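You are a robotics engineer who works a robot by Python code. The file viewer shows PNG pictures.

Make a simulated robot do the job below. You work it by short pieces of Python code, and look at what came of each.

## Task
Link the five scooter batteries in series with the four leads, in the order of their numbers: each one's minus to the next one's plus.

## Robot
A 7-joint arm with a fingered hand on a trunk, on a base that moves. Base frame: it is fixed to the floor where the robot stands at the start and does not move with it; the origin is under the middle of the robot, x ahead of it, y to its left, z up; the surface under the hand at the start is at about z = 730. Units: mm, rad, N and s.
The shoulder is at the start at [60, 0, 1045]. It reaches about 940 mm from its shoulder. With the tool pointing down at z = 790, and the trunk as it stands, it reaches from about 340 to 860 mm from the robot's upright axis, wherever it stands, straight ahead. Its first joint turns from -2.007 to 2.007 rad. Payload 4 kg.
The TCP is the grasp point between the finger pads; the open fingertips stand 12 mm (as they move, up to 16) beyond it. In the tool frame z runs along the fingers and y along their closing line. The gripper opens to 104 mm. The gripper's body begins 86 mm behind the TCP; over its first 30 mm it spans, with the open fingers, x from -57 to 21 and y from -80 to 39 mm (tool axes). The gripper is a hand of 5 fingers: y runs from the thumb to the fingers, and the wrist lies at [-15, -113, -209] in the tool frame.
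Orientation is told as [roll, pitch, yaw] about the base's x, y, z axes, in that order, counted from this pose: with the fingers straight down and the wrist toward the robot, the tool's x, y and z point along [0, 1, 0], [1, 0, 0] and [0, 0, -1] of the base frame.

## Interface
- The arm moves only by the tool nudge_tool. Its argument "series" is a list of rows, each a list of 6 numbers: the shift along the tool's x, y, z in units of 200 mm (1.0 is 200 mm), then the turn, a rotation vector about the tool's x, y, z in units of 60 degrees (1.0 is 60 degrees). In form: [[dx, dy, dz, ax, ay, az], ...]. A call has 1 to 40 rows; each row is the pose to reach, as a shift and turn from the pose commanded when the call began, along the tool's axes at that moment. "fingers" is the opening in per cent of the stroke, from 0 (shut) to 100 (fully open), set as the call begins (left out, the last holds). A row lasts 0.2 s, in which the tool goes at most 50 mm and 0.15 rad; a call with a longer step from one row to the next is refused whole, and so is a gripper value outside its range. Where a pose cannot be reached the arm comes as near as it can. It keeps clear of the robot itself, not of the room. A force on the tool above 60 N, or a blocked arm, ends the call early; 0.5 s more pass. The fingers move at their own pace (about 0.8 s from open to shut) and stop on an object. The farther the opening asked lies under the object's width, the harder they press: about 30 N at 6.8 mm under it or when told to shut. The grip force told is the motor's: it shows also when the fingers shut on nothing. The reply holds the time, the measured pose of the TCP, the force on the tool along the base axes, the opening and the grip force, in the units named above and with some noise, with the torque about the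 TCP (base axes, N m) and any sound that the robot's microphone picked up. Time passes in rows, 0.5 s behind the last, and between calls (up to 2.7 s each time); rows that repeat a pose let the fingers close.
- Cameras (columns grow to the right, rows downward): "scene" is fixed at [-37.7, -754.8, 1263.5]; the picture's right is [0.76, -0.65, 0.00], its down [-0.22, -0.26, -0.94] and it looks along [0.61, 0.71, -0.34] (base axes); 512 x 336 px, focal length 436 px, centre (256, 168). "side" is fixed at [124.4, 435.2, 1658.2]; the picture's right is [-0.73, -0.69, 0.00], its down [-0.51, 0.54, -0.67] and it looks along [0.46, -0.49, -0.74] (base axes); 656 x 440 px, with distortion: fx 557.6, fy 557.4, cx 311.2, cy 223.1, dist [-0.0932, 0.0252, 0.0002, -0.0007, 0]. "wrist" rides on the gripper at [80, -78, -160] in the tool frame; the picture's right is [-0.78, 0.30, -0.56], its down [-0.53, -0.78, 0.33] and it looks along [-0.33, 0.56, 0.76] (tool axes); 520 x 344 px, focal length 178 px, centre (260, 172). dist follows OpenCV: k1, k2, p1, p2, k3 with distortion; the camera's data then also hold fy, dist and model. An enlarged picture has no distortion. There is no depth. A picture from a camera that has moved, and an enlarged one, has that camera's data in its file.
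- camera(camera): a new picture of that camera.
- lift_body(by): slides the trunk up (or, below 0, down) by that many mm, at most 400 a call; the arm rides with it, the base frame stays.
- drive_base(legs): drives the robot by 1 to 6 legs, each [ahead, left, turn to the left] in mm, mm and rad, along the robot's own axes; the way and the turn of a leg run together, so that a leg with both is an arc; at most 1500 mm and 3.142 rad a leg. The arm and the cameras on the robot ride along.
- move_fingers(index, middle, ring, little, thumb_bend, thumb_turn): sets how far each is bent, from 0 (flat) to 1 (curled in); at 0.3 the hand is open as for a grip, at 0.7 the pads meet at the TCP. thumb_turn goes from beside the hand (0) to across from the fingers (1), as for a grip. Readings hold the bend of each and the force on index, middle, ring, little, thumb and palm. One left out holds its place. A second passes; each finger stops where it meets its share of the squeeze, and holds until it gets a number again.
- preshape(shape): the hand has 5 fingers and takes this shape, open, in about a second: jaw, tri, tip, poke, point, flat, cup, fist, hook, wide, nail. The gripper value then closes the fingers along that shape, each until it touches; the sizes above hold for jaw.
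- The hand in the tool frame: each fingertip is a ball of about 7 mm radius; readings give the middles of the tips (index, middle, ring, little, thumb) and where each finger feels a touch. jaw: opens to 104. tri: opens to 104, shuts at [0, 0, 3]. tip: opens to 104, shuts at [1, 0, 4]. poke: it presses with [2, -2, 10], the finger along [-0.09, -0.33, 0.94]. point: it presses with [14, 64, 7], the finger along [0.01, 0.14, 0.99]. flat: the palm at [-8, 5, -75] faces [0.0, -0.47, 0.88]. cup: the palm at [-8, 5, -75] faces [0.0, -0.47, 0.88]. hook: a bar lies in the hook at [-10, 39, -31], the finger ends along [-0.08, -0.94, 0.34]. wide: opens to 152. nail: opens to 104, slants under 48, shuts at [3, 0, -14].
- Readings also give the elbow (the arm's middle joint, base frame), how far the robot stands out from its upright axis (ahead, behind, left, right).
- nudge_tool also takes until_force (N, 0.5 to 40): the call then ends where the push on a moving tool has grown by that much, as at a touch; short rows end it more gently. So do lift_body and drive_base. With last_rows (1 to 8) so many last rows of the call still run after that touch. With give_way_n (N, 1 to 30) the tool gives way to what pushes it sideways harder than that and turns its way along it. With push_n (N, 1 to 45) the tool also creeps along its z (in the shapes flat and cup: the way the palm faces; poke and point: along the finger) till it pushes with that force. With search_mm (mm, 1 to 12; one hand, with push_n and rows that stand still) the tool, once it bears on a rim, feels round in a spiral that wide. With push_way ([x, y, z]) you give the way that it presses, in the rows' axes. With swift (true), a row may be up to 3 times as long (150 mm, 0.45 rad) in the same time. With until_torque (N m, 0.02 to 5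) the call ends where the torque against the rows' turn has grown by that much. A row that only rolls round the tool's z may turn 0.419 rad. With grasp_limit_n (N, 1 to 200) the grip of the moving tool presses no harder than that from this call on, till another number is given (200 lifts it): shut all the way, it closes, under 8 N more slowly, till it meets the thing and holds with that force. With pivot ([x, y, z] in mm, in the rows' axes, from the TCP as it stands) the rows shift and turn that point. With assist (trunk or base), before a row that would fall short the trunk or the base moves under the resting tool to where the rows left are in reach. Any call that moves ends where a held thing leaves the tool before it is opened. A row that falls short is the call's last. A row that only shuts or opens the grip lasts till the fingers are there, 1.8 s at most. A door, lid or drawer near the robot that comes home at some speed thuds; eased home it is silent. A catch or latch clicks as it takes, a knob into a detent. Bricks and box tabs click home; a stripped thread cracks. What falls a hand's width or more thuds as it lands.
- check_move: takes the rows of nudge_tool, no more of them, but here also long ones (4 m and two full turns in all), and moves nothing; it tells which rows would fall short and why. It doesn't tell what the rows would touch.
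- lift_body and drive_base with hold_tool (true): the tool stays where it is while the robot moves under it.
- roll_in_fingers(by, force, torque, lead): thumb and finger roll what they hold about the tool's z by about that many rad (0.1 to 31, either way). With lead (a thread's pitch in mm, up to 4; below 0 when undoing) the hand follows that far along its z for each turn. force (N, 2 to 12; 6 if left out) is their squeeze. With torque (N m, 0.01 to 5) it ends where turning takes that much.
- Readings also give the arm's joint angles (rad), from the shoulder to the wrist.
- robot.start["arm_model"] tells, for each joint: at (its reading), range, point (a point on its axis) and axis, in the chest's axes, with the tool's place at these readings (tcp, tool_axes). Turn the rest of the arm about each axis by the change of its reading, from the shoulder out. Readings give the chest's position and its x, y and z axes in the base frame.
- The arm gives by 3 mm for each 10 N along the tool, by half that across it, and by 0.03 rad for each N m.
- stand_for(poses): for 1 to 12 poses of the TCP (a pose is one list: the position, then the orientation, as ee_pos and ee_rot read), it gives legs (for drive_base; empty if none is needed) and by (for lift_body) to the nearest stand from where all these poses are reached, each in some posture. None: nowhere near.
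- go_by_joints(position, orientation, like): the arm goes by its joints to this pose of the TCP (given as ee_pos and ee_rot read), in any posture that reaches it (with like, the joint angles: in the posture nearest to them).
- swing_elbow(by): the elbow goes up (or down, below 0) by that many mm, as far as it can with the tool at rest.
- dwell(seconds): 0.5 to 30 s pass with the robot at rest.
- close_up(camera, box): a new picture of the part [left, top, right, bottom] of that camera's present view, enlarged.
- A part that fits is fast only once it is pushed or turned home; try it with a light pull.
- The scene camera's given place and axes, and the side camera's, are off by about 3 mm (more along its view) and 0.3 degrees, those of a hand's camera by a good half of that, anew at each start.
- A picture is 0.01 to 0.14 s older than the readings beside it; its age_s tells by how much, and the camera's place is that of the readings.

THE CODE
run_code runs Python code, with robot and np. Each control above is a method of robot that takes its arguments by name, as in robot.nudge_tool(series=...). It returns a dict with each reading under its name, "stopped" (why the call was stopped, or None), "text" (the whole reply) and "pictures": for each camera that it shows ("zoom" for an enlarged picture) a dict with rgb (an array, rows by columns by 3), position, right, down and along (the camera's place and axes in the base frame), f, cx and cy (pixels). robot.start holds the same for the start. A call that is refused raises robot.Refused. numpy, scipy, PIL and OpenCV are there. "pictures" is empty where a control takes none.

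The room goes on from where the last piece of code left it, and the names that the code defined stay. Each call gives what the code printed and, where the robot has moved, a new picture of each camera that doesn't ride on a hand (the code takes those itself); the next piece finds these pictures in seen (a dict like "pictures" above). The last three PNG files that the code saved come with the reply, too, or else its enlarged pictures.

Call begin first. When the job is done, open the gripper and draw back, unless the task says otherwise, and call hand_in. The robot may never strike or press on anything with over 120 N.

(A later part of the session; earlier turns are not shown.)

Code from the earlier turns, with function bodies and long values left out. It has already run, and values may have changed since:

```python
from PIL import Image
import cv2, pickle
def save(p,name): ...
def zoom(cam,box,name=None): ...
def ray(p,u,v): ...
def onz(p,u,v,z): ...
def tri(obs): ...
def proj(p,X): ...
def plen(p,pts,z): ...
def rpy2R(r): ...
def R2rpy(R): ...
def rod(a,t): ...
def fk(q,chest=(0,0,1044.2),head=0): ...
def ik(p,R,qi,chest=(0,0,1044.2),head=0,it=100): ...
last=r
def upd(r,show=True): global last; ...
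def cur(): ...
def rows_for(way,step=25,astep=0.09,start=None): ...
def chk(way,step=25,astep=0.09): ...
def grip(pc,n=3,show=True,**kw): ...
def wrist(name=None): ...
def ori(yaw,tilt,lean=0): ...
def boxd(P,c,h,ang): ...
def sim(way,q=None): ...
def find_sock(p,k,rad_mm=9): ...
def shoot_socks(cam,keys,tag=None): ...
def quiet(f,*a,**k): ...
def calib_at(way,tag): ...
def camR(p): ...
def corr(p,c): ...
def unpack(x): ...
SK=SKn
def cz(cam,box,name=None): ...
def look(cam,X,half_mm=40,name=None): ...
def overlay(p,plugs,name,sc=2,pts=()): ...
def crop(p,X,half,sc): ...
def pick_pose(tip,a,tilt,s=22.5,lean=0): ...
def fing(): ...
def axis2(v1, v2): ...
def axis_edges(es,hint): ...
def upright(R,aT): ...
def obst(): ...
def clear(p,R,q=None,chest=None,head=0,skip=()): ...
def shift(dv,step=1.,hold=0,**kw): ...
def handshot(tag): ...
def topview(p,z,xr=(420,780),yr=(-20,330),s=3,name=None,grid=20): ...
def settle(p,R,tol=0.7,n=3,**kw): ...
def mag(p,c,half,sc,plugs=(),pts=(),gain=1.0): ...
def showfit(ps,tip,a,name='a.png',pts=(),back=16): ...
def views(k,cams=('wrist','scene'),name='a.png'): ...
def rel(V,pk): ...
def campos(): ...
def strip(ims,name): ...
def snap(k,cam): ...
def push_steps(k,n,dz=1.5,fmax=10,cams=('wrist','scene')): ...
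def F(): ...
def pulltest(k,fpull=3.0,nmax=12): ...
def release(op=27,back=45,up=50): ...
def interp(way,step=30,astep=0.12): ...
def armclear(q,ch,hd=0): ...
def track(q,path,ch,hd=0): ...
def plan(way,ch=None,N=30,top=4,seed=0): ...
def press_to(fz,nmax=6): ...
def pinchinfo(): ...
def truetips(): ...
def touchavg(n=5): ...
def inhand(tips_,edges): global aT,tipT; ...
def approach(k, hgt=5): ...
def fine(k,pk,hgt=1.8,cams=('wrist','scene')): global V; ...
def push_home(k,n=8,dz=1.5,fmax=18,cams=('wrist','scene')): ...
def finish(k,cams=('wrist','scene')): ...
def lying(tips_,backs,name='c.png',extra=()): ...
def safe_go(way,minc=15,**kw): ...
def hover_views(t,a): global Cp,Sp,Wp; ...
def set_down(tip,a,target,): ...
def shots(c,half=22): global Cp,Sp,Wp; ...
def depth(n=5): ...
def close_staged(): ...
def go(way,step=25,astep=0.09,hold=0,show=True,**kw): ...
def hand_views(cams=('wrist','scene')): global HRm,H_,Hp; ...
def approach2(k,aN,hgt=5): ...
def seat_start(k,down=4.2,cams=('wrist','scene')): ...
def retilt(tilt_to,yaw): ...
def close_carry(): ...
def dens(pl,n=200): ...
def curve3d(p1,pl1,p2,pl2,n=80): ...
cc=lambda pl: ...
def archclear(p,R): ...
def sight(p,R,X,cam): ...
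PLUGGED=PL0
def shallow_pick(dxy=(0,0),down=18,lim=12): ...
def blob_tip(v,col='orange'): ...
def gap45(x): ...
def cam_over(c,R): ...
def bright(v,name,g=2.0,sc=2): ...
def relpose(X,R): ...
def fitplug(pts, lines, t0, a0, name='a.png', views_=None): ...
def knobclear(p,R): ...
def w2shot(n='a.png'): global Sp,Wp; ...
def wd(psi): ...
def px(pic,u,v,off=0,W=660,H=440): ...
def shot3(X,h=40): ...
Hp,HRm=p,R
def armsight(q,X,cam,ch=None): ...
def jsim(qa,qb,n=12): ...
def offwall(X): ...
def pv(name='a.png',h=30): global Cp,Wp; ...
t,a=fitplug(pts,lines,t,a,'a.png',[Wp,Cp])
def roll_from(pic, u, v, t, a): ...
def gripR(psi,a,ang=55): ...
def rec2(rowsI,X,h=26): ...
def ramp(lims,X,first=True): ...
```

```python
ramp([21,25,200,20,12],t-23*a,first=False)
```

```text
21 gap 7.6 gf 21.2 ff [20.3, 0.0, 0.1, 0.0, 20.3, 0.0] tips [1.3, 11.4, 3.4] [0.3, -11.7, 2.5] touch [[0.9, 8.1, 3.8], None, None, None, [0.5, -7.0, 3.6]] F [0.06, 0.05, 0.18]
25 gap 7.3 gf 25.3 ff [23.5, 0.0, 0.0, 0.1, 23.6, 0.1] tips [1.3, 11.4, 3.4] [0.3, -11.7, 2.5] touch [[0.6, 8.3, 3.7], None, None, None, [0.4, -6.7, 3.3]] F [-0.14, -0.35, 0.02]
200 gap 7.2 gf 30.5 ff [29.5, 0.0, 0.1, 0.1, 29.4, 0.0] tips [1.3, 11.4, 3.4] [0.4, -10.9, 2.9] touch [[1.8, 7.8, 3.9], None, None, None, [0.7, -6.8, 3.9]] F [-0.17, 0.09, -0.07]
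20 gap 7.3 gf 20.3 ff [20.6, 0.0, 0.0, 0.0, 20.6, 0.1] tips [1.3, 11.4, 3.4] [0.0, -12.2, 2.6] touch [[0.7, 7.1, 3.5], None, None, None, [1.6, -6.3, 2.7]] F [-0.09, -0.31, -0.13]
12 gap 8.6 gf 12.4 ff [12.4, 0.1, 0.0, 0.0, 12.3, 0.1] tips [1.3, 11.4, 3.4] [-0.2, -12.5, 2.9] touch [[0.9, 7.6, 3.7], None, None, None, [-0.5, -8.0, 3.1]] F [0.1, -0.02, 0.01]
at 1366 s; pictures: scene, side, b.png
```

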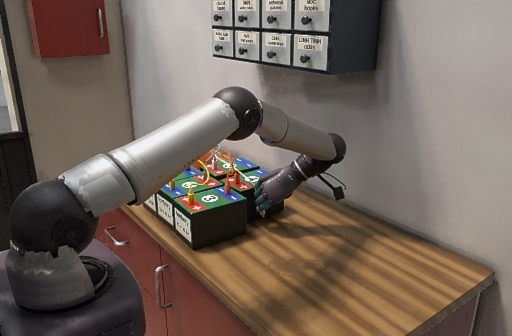

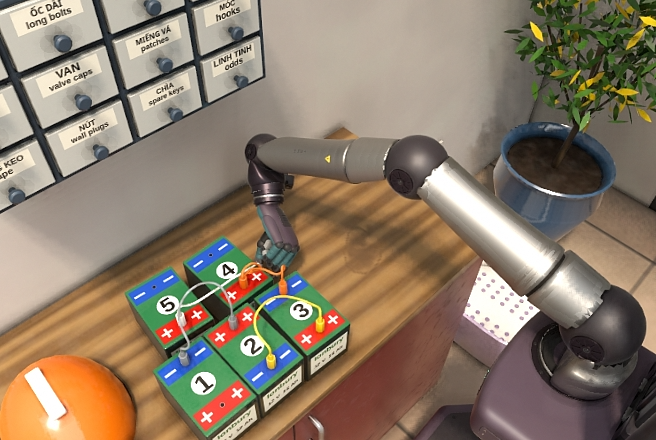

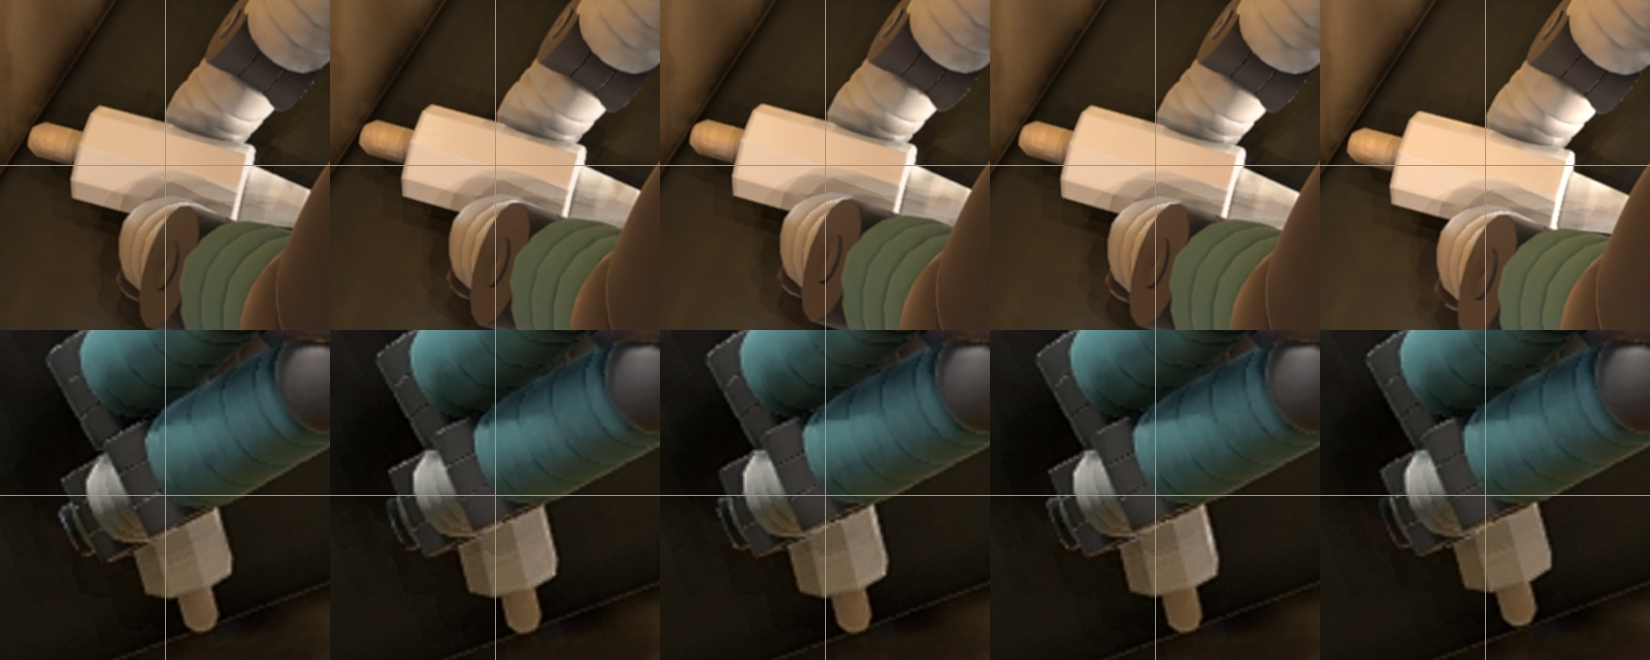

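```python
k='4-'
p,R=cur();tipT=np.array([22.5,-1.5,18.]);aT=np.array([.84,-.04,.54])
q=np.array(last['joint angles']);ch=last['chest position'];hh=last['robot x, y, heading'][2]
for psi in (145,150,155,160,165):
    Ri=upright(ori(psi,-55),aT);pin=SK[k]-Ri@tipT
    qq,e=ik(pin-[0,0,12],Ri,[0.1,1.18,0.2,0.88,-2.4,-1.38,0.0],ch,hh)
    print(psi,pin.round(1),qq.round(2),round(e,4),clear(pin-[0,0,12],Ri,qq,ch,hh),clear(pin+[0,0,25],Ri),archclear(pin,Ri),'scene',armsight(qq,SK[k]+[0,0,3],'scene'),sight(pin+[0,0,4],Ri,SK[k],'scene'),'side',sight(pin+[0,0,4],Ri,SK[k],'side'))
Ri=upright(ori(152,-55),aT);pin=SK[k]-Ri@tipT
way=[(p+[3,-8,18],R),(np.array([662,14,835.]),ori(178,-48)),(np.array([680,22,882.]),ori(168,-52)),(np.array([705,60,882.]),ori(158,-55)),(pin+[0,0,16],Ri)]
for w_,R_ in way: print(w_.round(0),clear(w_,R_),archclear(w_,R_),'tip',(w_+R_@tipT).round(0),'cable',round(np.linalg.norm(w_+R_@(tipT-45*aT)-[640,217,875])))
sim(way);chk(way)
```

```text
145 [719.2  82.7 857. ] [ 0.11  1.12  0.33  1.   -2.25 -1.32 -0.04] 0.0 (13.2, 'bat4') (38.9, 'plug4+') {'gray': 87, 'yellow': 120, 'orange': 42} scene (58, 7) 23 side 2
150 [719.4  82.5 857. ] [ 0.09  1.18  0.32  0.88 -2.29 -1.43 -0.02] 0.0 (13.2, 'bat4') (40.9, 'plug4+') {'gray': 90, 'yellow': 126, 'orange': 45} scene (52, 7) 23 side 2
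155 [719.6  82.4 857. ] [ 0.07  1.24  0.31  0.75 -2.33 -1.54 -0.01] 0.0 (13.2, 'bat4') (43.4, 'plug4+') {'gray': 93, 'yellow': 132, 'orange': 48} scene (42, 6) 23 side 2
160 [719.8  82.2 857. ] [ 0.04  1.31  0.31  0.6  -2.37 -1.66  0.02] 0.0 (13.2, 'bat4') (46.4, 'plug4+') {'gray': 96, 'yellow': 138, 'orange': 51} scene (27, 4) 21 side 2
165 [720.   82.1 857. ] [ 0.01  1.41  0.32  0.39 -2.39 -1.81  0.05] 0.0 (13.2, 'bat4') (49.7, 'plug4+') {'gray': 100, 'yellow': 141, 'orange': 55} scene (5, 3) 20 side 2
[651.  14. 792.] (23.4, 'bat4') {'gray': 135, 'yellow': 106, 'orange': 56} tip [656.  11. 763.] cable 208
[662.  14. 835.] (29.2, 'bat4') {'gray': 130, 'yellow': 118, 'orange': 63} tip [663.  12. 806.] cable 200
[680.  22. 882.] (55.2, 'bat4') {'gray': 130, 'yellow': 133, 'orange': 67} tip [682.  22. 853.] cable 196
[705.  60. 882.] (45.5, 'plug4+') {'gray': 104, 'yellow': 129, 'orange': 56} tip [707.  61. 853.] cable 169
[719.  82. 873.] (38.9, 'plug4+') {'gray': 92, 'yellow': 130, 'orange': 48} tip [721.  85. 844.] cable 156
sim: clear (23.4, 'bat4') err 0.0 q [ 0.04  1.14  0.2   0.83 -2.21 -1.52 -0.  ]
every row is in reach
fingertips at the last pose, as now bent (base frame): [[710.0, 90.0, 870.0], [701.0, 40.0, 911.0], [705.0, 43.0, 929.0], [708.0, 43.0, 941.0], [732.0, 78.0, 871.0]]
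at 1366 s; pictures: scene, side
```

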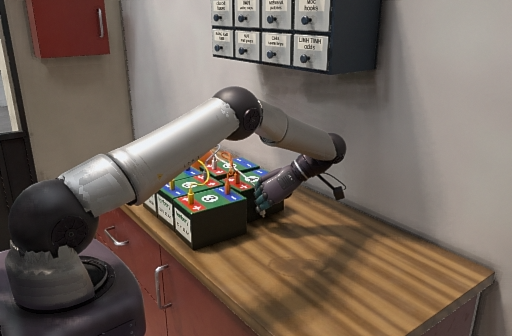

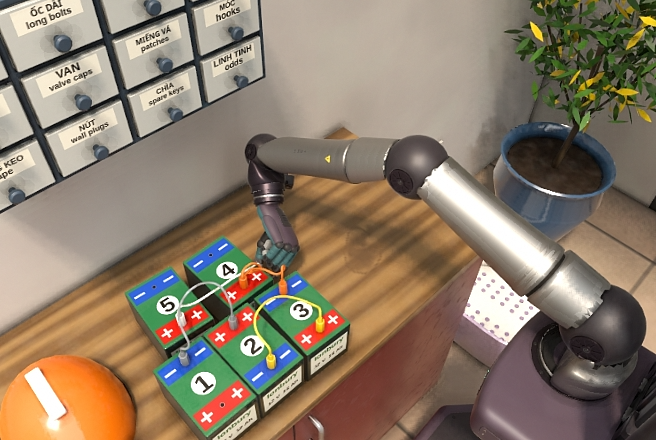

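```python
go(way[:3],step=7,astep=0.05,until_force=4);pinchinfo();print(last['joint angles'])
A=look('scene',[680,60,860],80);B=look('wrist',cur()[0]+[0,0,-8],30)
Image.fromarray(np.hstack([cv2.resize(A['rgb'],(900,590),interpolation=cv2.INTER_CUBIC),cv2.resize(B['rgb'],(890,590),interpolation=cv2.INTER_CUBIC)])).save('a.png')
```

```text
t 1371.5 pos [680.9, 23.2, 882.5] rot [-0.905, 0.002, 2.934] F [-0.4, 0.0, -0.5] gap 9.2 gf 11.8 stop None
gap 9.2 gf 11.8 ff [12.1, 0.1, 0.0, 0.0, 12.1, 0.1] tips [1.3, 11.4, 3.4] [-0.2, -12.5, 2.9] touch [[0.5, 7.9, 3.2], None, None, None, [-0.1, -7.1, 2.7]] F None
[0.051, 1.14, 0.122, 0.737, -2.358, -1.838, -0.099]
at 1372 s; pictures: scene, side, a.png
```

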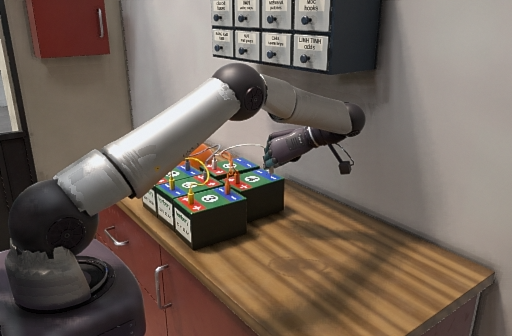

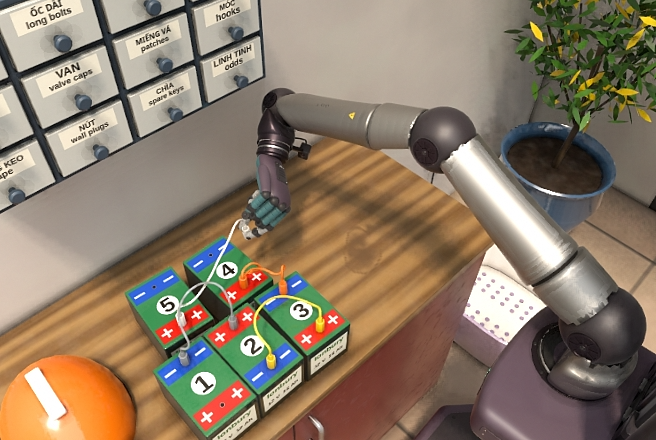

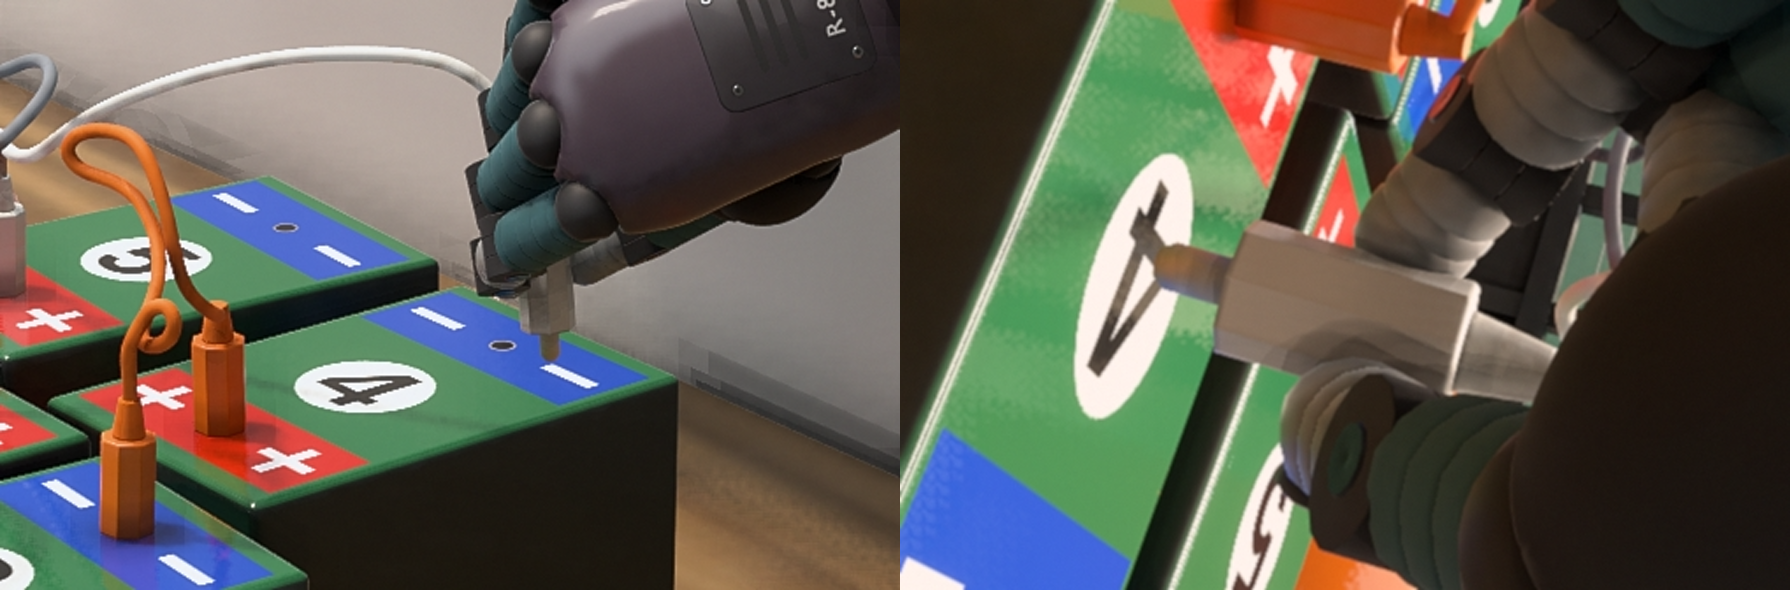

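```python
go(way[3:],step=7,astep=0.05,until_force=4,hold=2);pinchinfo();print(last['joint angles'])
H_=hand_views(('wrist','scene','side'))
```

```text
t 1375.0 pos [718.4, 80.3, 872.8] rot [-1.001, -0.042, 2.658] F [-0.1, 0.1, -0.2] gap 9.4 gf 12.1 stop None
gap 9.4 gf 12.1 ff [12.1, 0.1, 0.0, 0.0, 12.2, 0.0] tips [1.3, 11.4, 3.4] [-0.2, -12.5, 2.9] touch [[1.5, 7.8, 3.4], None, None, None, [-0.3, -8.6, 2.3]] F [-0.28, -0.15, 0.15]
[0.038, 1.136, 0.192, 0.843, -2.199, -1.534, -0.016]
at 1375 s; pictures: scene, side, a.png
```

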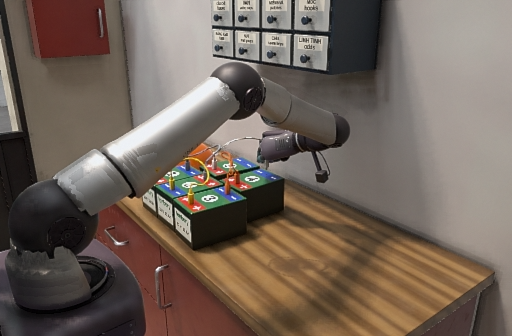

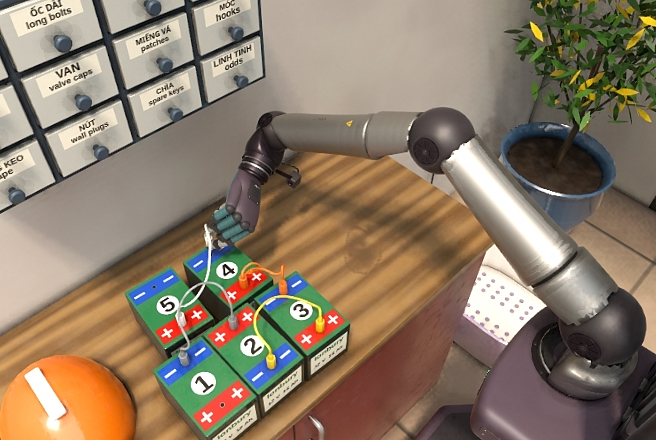

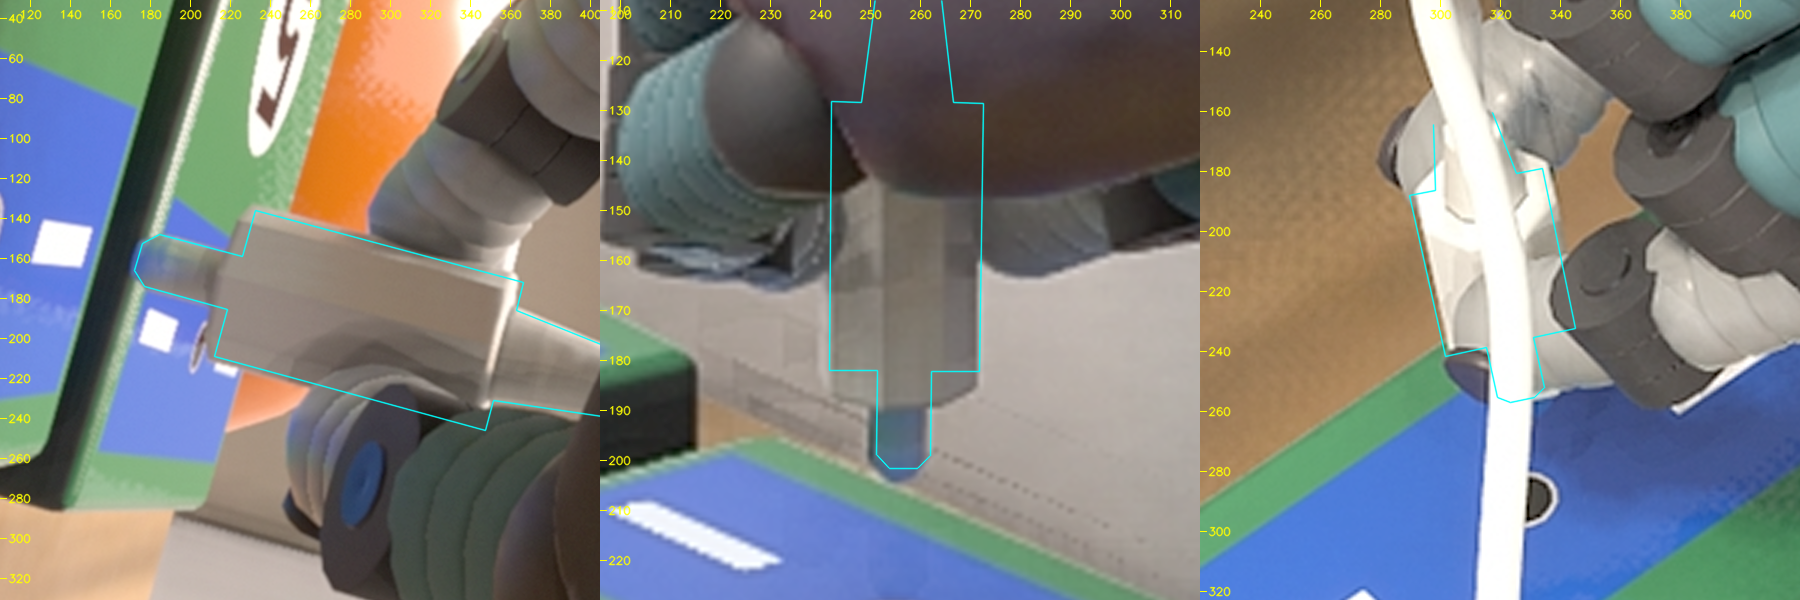

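```python
Wp,Cp,Sp=H_
pts=[(Wp,170,159,0),(Cp,255.7,204.3,0),(Cp,256,186,9.5),(Wp,355,202,35.5),(Cp,256.5,150,None)]
lines=[(Wp,(228,134),(362,168)),(Wp,(210,208),(262,222)),(Cp,(252.3,150),(252.3,188))]
t,a=fitplug(pts,lines,Hp+HRm@tipT,HRm@aT,'b.png',H_)
tipT,aT=HRm.T@(t-Hp),HRm.T@a;print(tipT,aT,tipT-25*aT)
approach(k,5);pinchinfo()
V=views(k,('wrist','scene','side'))
```

```text
tip [719.62  82.62 843.05] a [ 0.01  0.   -1.  ] res [-0.6 -0.  -0.3  0.2 -0.1  0.1  0.2  0.1  0.6  0.3 -0.  -0.4  0.1 -0.1  0.3  0.1]
[23.62 -1.26 18.24] [ 0.84 -0.05  0.54] [ 2.65 -0.03  4.68]
clear (16.5, 'bat4')
t 1376.1 pos [720.1, 84.2, 862.9] rot [-1.0, -0.044, 2.659] F [1.4, -0.2, -1.0] gap 9.4 gf 12.0 stop None
gap 9.4 gf 12.0 ff [12.1, 0.1, 0.1, 0.0, 12.1, 0.1] tips [1.3, 11.4, 3.4] [-0.2, -12.5, 2.9] touch [[1.5, 7.2, 4.3], None, None, None, [-0.4, -7.6, 3.6]] F [-0.25, 0.36, -0.57]
wrist tip [216.05 161.45] sock [189.61 154.33] [196.39 169.57]
scene tip [252.99 185.09] sock [255.06 195.86] [255.46 196.04]
side tip [329.74 241.06] sock [335.94 247.93] [333.76 247.54]
tip-sock [0.11 1.61 4.84] axis [ 0.01  0.   -1.  ]
at 1376 s; pictures: scene, side, b.png, a.png
```

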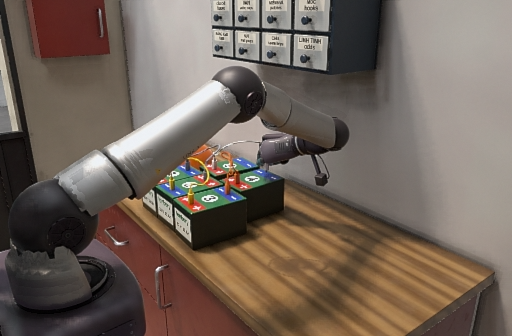

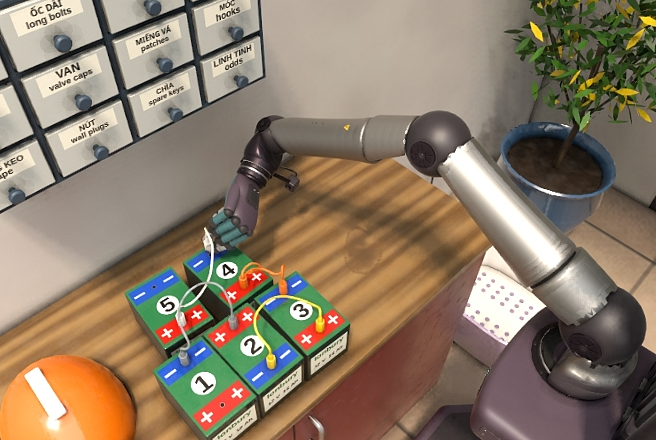

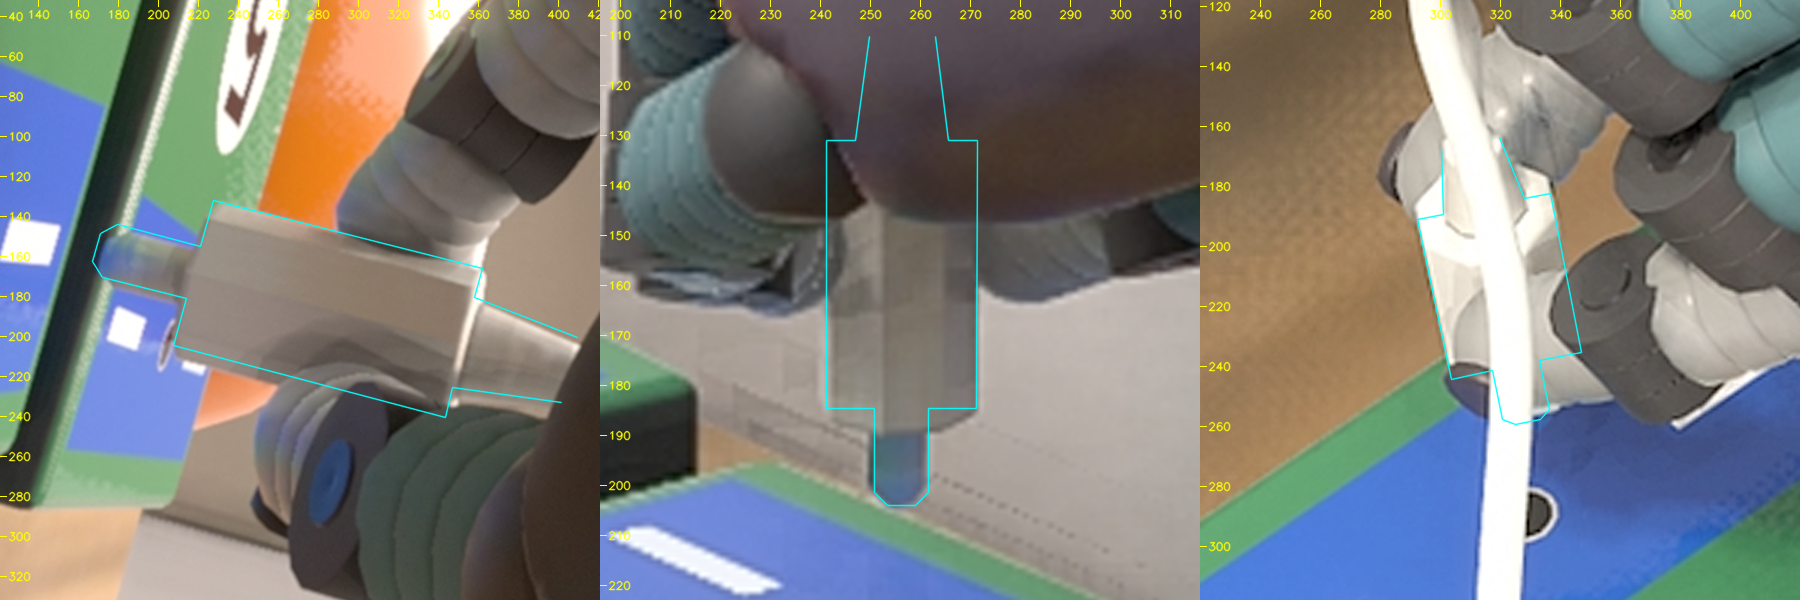

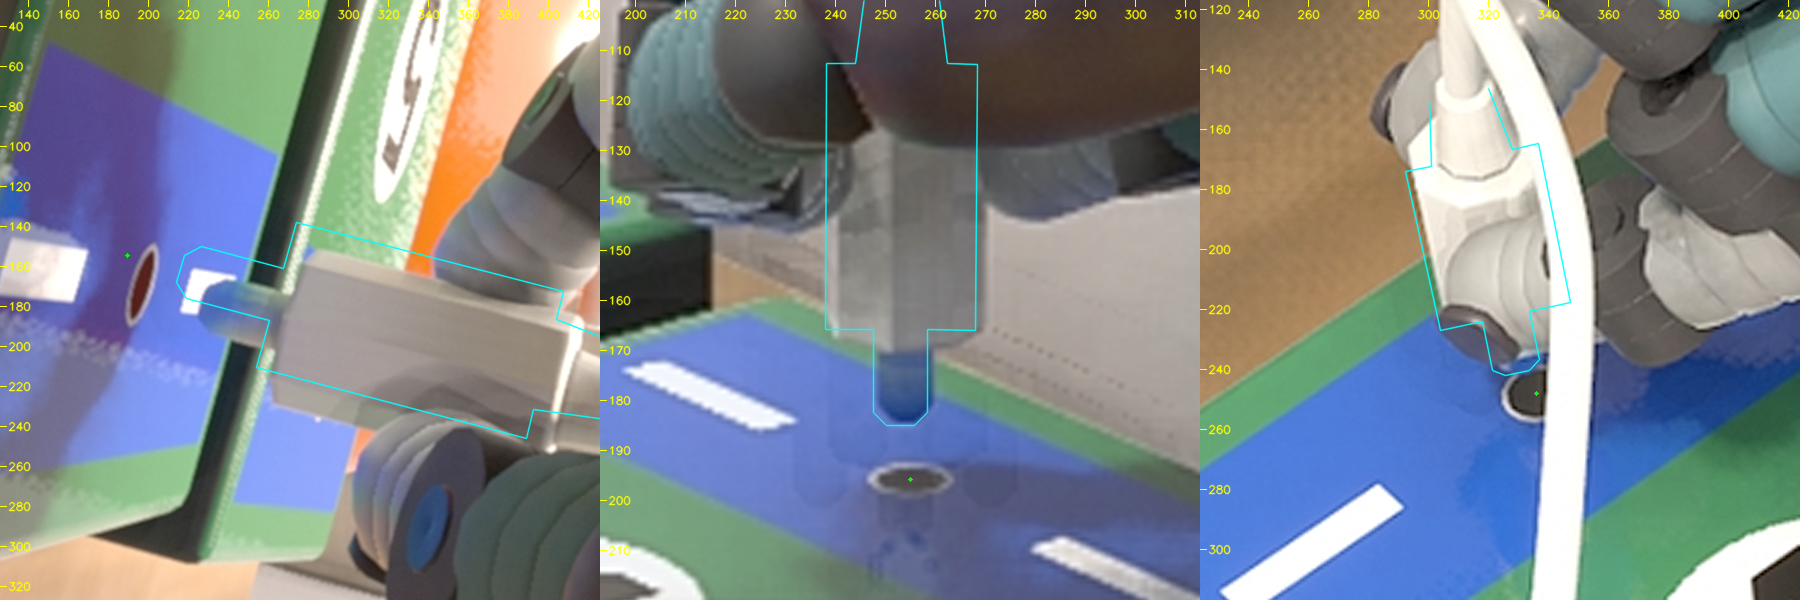

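```python
fine(k,{'wrist':((225,177.5),(196.7,169.5)),'scene':((254,184.2),(255.2,196))},1.8,('wrist','scene','side'))
pinchinfo()
```

```text
tip [723.41  87.99 834.01] [1.29, 1.29] sock [723.29  87.03 828.52] [1.34, 1.34] d [0.12 0.96 5.5 ]
t 1377.7 pos [719.3, 82.3, 858.9] rot [-1.001, -0.041, 2.66] F [-0.1, -0.4, -0.3] gap 9.4 gf 12.3 stop None
wrist tip [193.7  152.64] sock [188.93 154.64] [189.95 163.34]
scene tip [254.55 194.64] sock [255.06 195.86] [260.88 196.99]
side tip [337.54 246.73] sock [335.94 247.93] [322.75 232.8 ]
tip-sock [-0.6  -0.31  0.85] axis [ 0.01  0.   -1.  ]
gap 9.4 gf 12.3 ff [12.1, 0.0, 0.0, 0.0, 12.1, 0.0] tips [1.3, 11.4, 3.4] [-0.2, -12.5, 2.9] touch [[0.8, 6.4, 4.2], None, None, None, [-0.3, -8.5, 3.2]] F [-0.32, -0.06, 0.0]
at 1378 s; pictures: scene, side, a.png
```

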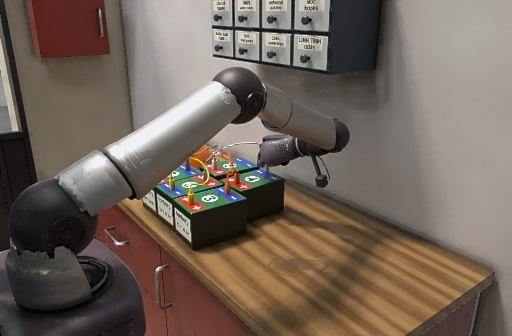

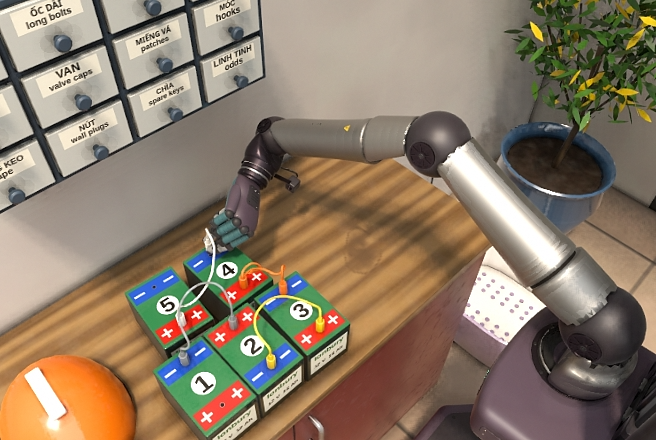

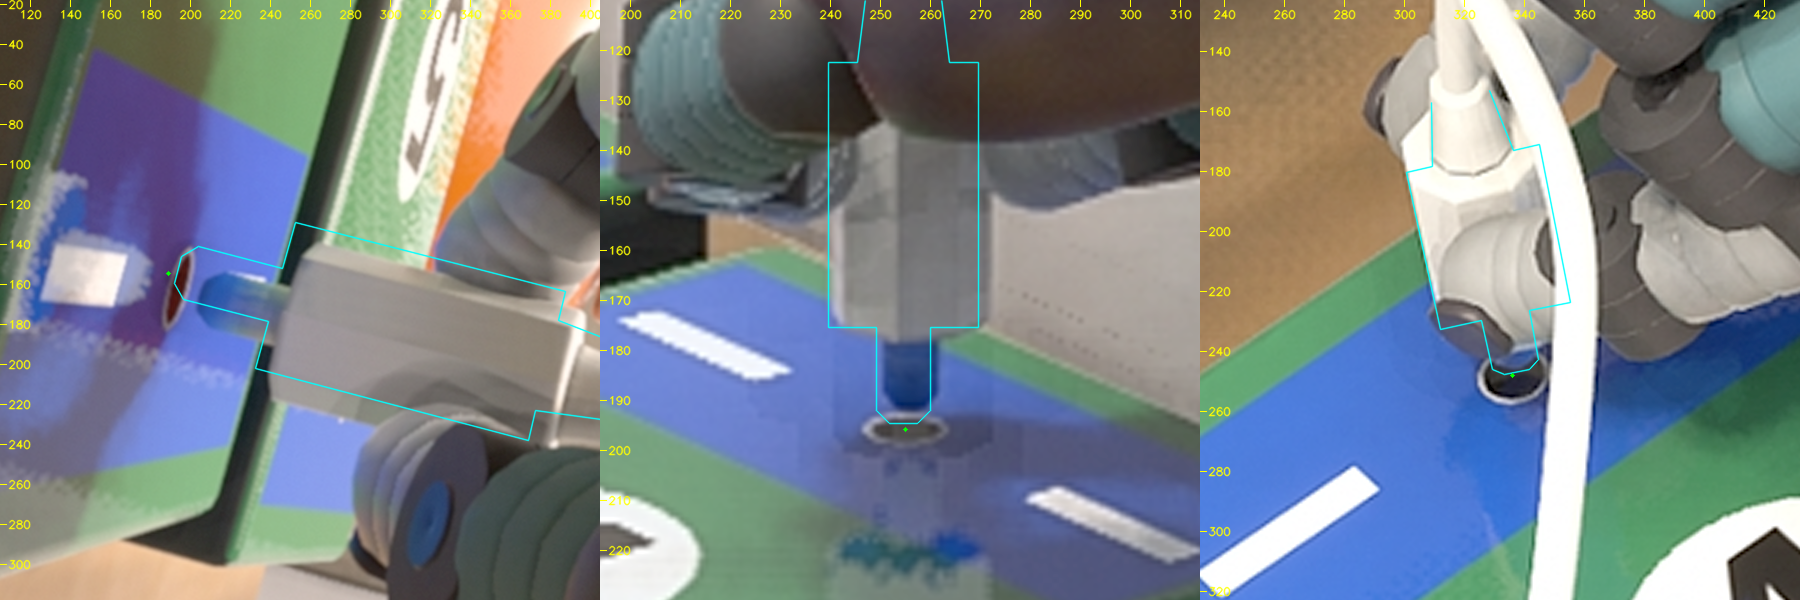

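```python
d=rel(V,{'wrist':((203.5,166),(193,162.5)),'scene':((256.2,192.2),(255.1,196))})
shift([-d[0]*0.8,-d[1]*0.8,0],step=1,hold=2,show=False)
cams=('wrist','scene');rowsI=[[] for c in cams]
def rec(tag):
    print(tag,end=' ');pinchinfo()
    for c,row in zip(cams,rowsI): row.append(snap(k,c))
shift([0,0,-3.8],step=0.75,hold=3,until_force=2.5,show=False);rec('mouth')
shift([0,0,-1.0],hold=3,show=False);grip(0,n=2,grasp_limit_n=15,show=False);rec('15')
grip(0,n=2,grasp_limit_n=19,show=False);grip(0,n=2,grasp_limit_n=24,show=False);rec('24')
grip(0,n=2,grasp_limit_n=200,show=False);shift([0,0,-1.5],hold=3,show=False);rec('push')
Image.fromarray(np.vstack([np.hstack(r_) for r_ in rowsI])).save('b.png')
```

```text
tip [722.22  85.18 830.66] [0.83, 0.83] sock [722.2   85.92 828.47] [0.74, 0.74] d [ 0.03 -0.74  2.19]
mouth gap 9.1 gf 12.7 ff [12.2, 0.0, 0.0, 0.1, 12.1, 0.1] tips [1.3, 11.4, 3.4] [-0.2, -12.5, 2.9] touch [[0.8, 7.3, 4.4], None, None, None, [0.4, -8.6, 3.0]] F [0.03, -0.13, 1.63]
15 gap 8.1 gf 15.7 ff [14.6, 0.0, 0.0, 0.0, 14.9, 0.0] tips [1.3, 11.4, 3.4] [-0.2, -12.5, 2.9] touch [[0.3, 6.8, 3.9], None, None, None, [0.2, -7.9, 3.1]] F [-1.34, 0.82, 2.79]
24 gap 8.0 gf 24.0 ff [22.2, 0.1, 0.0, 0.0, 23.0, 0.0] tips [1.3, 11.4, 3.4] [0.3, -11.9, 2.9] touch [[0.0, 6.7, 3.9], None, None, None, [-0.2, -8.3, 3.0]] F [0.75, -0.58, 1.49]
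push gap 7.0 gf 29.7 ff [28.7, 0.0, 0.0, 0.0, 28.4, 0.0] tips [1.3, 11.4, 3.4] [0.3, -11.5, 2.7] touch [[0.8, 8.4, 3.4], None, None, None, [0.0, -7.2, 2.7]] F [-0.23, -0.34, 3.95]
at 1385 s; pictures: scene, side, b.png
```

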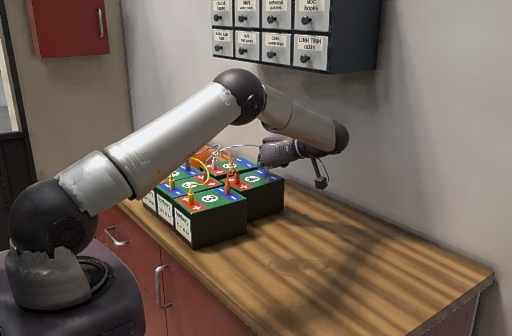

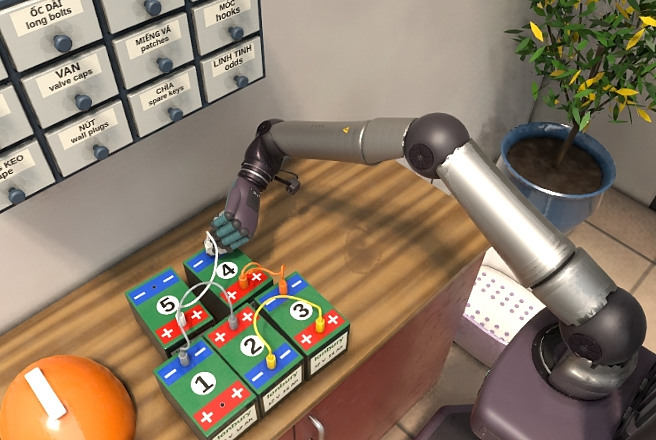

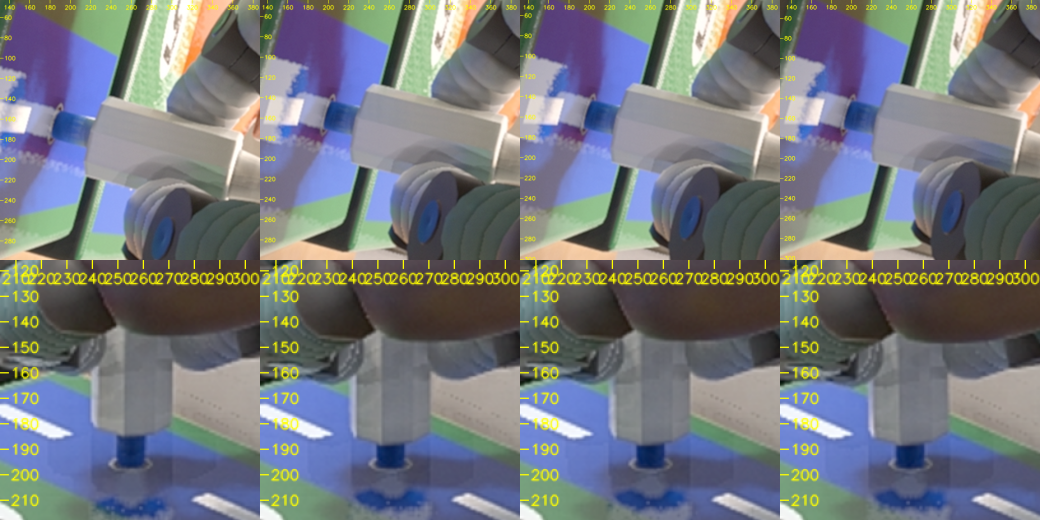

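```python
ok=push_home(k,n=5);print(ok);pinchinfo()
```

```text
0 [719.2, 83.2, 853.8] F [-0.33, -0.36, 5.29] gap 7.0 30.0 None
1 [719.6, 82.9, 853.4] F [0.21, -0.51, 6.06] gap 7.0 29.9 None
2 [720.4, 84.0, 852.8] F [-0.53, -0.44, 7.53] gap 7.0 29.8 None
3 [720.1, 83.9, 851.1] F [0.5, -0.36, 9.38] gap 6.9 29.9 None
4 [720.6, 82.5, 850.9] F [0.07, -0.47, 11.27] gap 7.0 30.7 None
False
gap 7.0 gf 30.7 ff [29.2, 0.0, 0.0, 0.0, 29.8, 0.0] tips [1.3, 11.4, 3.4] [0.1, -10.9, 2.1] touch [[1.1, 8.3, 4.1], None, None, None, [0.3, -6.7, 2.9]] F [0.07, -0.47, 11.27]
at 1391 s; pictures: scene, side, b.png
```

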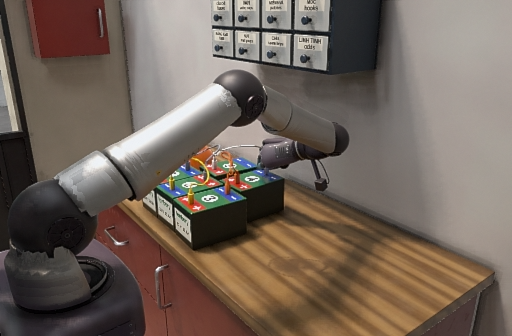

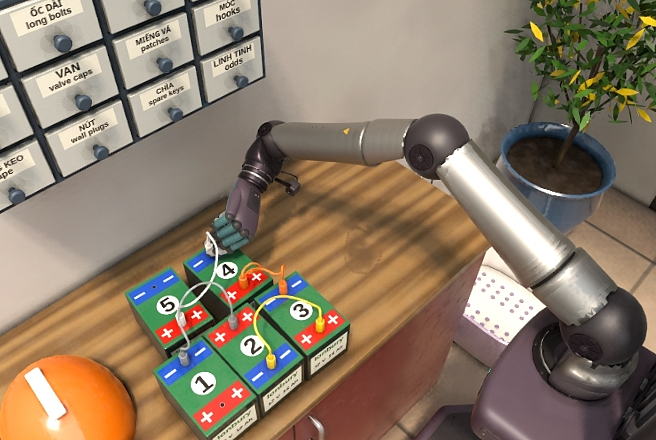

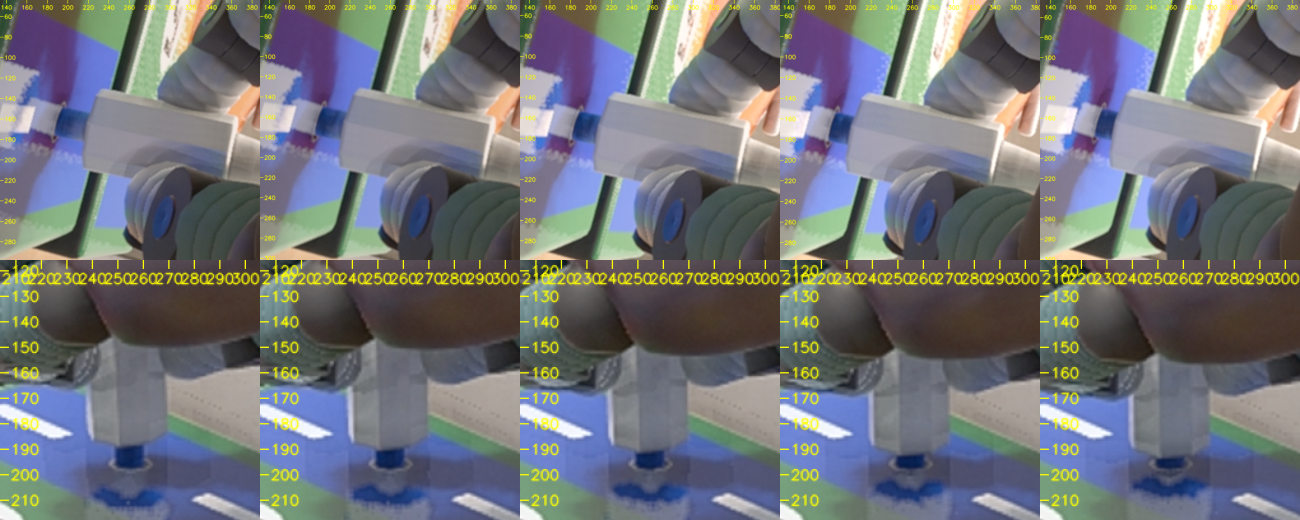

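```python
ok=push_home(k,n=4);print(ok);pinchinfo()
if ok: finish(k)
```

```text
0 [720.3, 81.4, 849.9] F [0.2, -0.98, 12.47] gap 6.9 30.4 None
['heard: snap']
1 [720.2, 82.1, 846.5] F [0.61, -0.35, 10.04] gap 6.9 29.7 None
True
gap 6.9 gf 29.7 ff [28.8, 0.0, 0.0, 0.0, 30.3, 0.0] tips [1.3, 11.4, 3.4] [0.1, -10.9, 2.1] touch [[1.0, 8.1, 3.7], None, None, None, [-0.4, -7.3, 3.0]] F [0.61, -0.35, 10.04]
[0.01, -0.42, 11.06]
[0.46, -0.67, 13.9]
pull log [np.float64(13.7), np.float64(8.8), np.float64(4.6), np.float64(-1.0), np.float64(-2.8)] [720.6, 82.7, 848.4]
rest [ 2.2  -0.36 -1.26]
at 1404 s; pictures: scene, side, b.png, a.png
```

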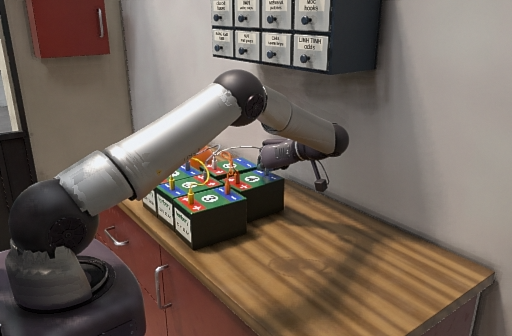

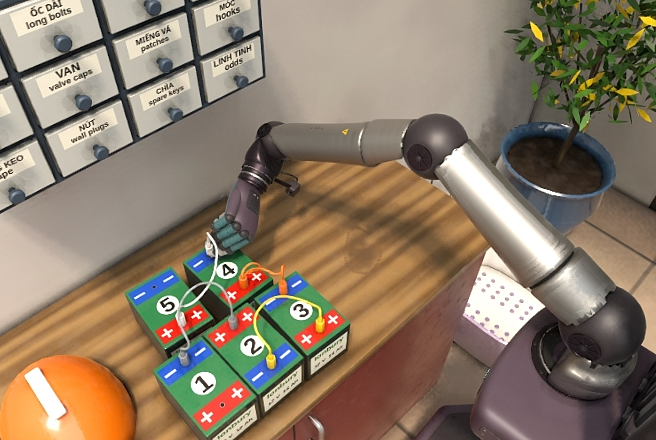

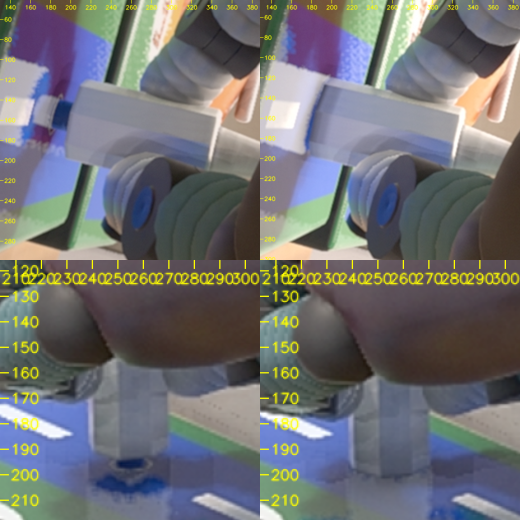

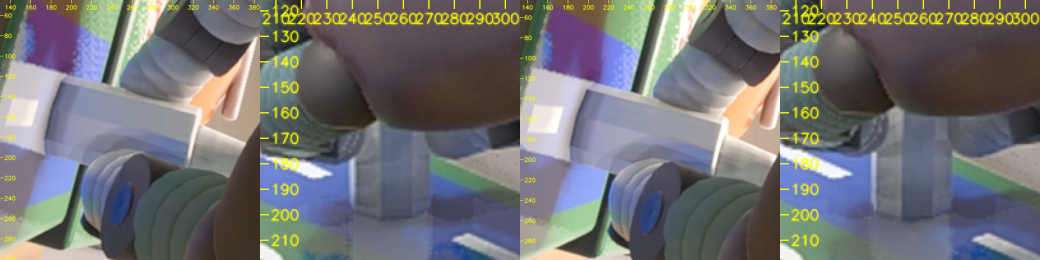

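```python
grip(27,n=4,show=False);pinchinfo()
p,R=cur()
go([(p+[0,0,3],R),(p+[0,0,3]-R[:,2]*45,R),(p+[0,0,15]-R[:,2]*90,R)],step=7,until_force=4)
PLUGGED.append('4-')
way=[(np.array([660,-100,920.]),ori(140,-52)),(np.array([630,-260,930.]),ori(115,-50))]
chk(way);safe_go(way,step=20)
grip(100,n=5)
A=look('scene',[600,150,850],150);B=look('side',[610,160,840],170)
Image.fromarray(cv2.resize(A['rgb'],None,fx=2.2,fy=2.2,interpolation=cv2.INTER_CUBIC)).save('a.png')
Image.fromarray(cv2.resize(B['rgb'],None,fx=1.8,fy=1.8,interpolation=cv2.INTER_CUBIC)).save('b.png')
```

```text
gap 29.5 gf 0.1 ff [0.0, 0.0, 0.1, 0.1, 0.0, 0.1] tips [-0.3, 21.5, 3.5] [0.7, -23.0, 2.5] touch None F [0.27, 0.14, -0.25]
t 1410.3 pos [686.8, 13.7, 911.7] rot [-0.994, -0.046, 2.653] F [0.1, 0.9, -0.4] gap 29.5 gf 0.0 stop None
every row is in reach
fingertips at the last pose, as now bent (base frame): [[624.0, -240.0, 927.0], [604.0, -276.0, 966.0], [609.0, -277.0, 983.0], [611.0, -278.0, 996.0], [641.0, -280.0, 926.0]]
sim: clear (84.8, 'cab') err 0.0 q [ 0.54  0.67 -0.03  1.45 -2.12 -1.47 -0.11]
t 1414.0 pos [630.8, -261.0, 929.8] rot [-0.878, -0.003, 2.009] F [-0.5, 0.0, -0.3] gap 29.5 gf 0.0 stop None
t 1419.9 pos [630.3, -261.2, 930.1] rot [-0.878, -0.003, 2.009] F [-0.3, 0.3, 0.2] gap 95.3 gf 0.0 stop None
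at 1421 s; pictures: scene, side, a.png, b.png
```

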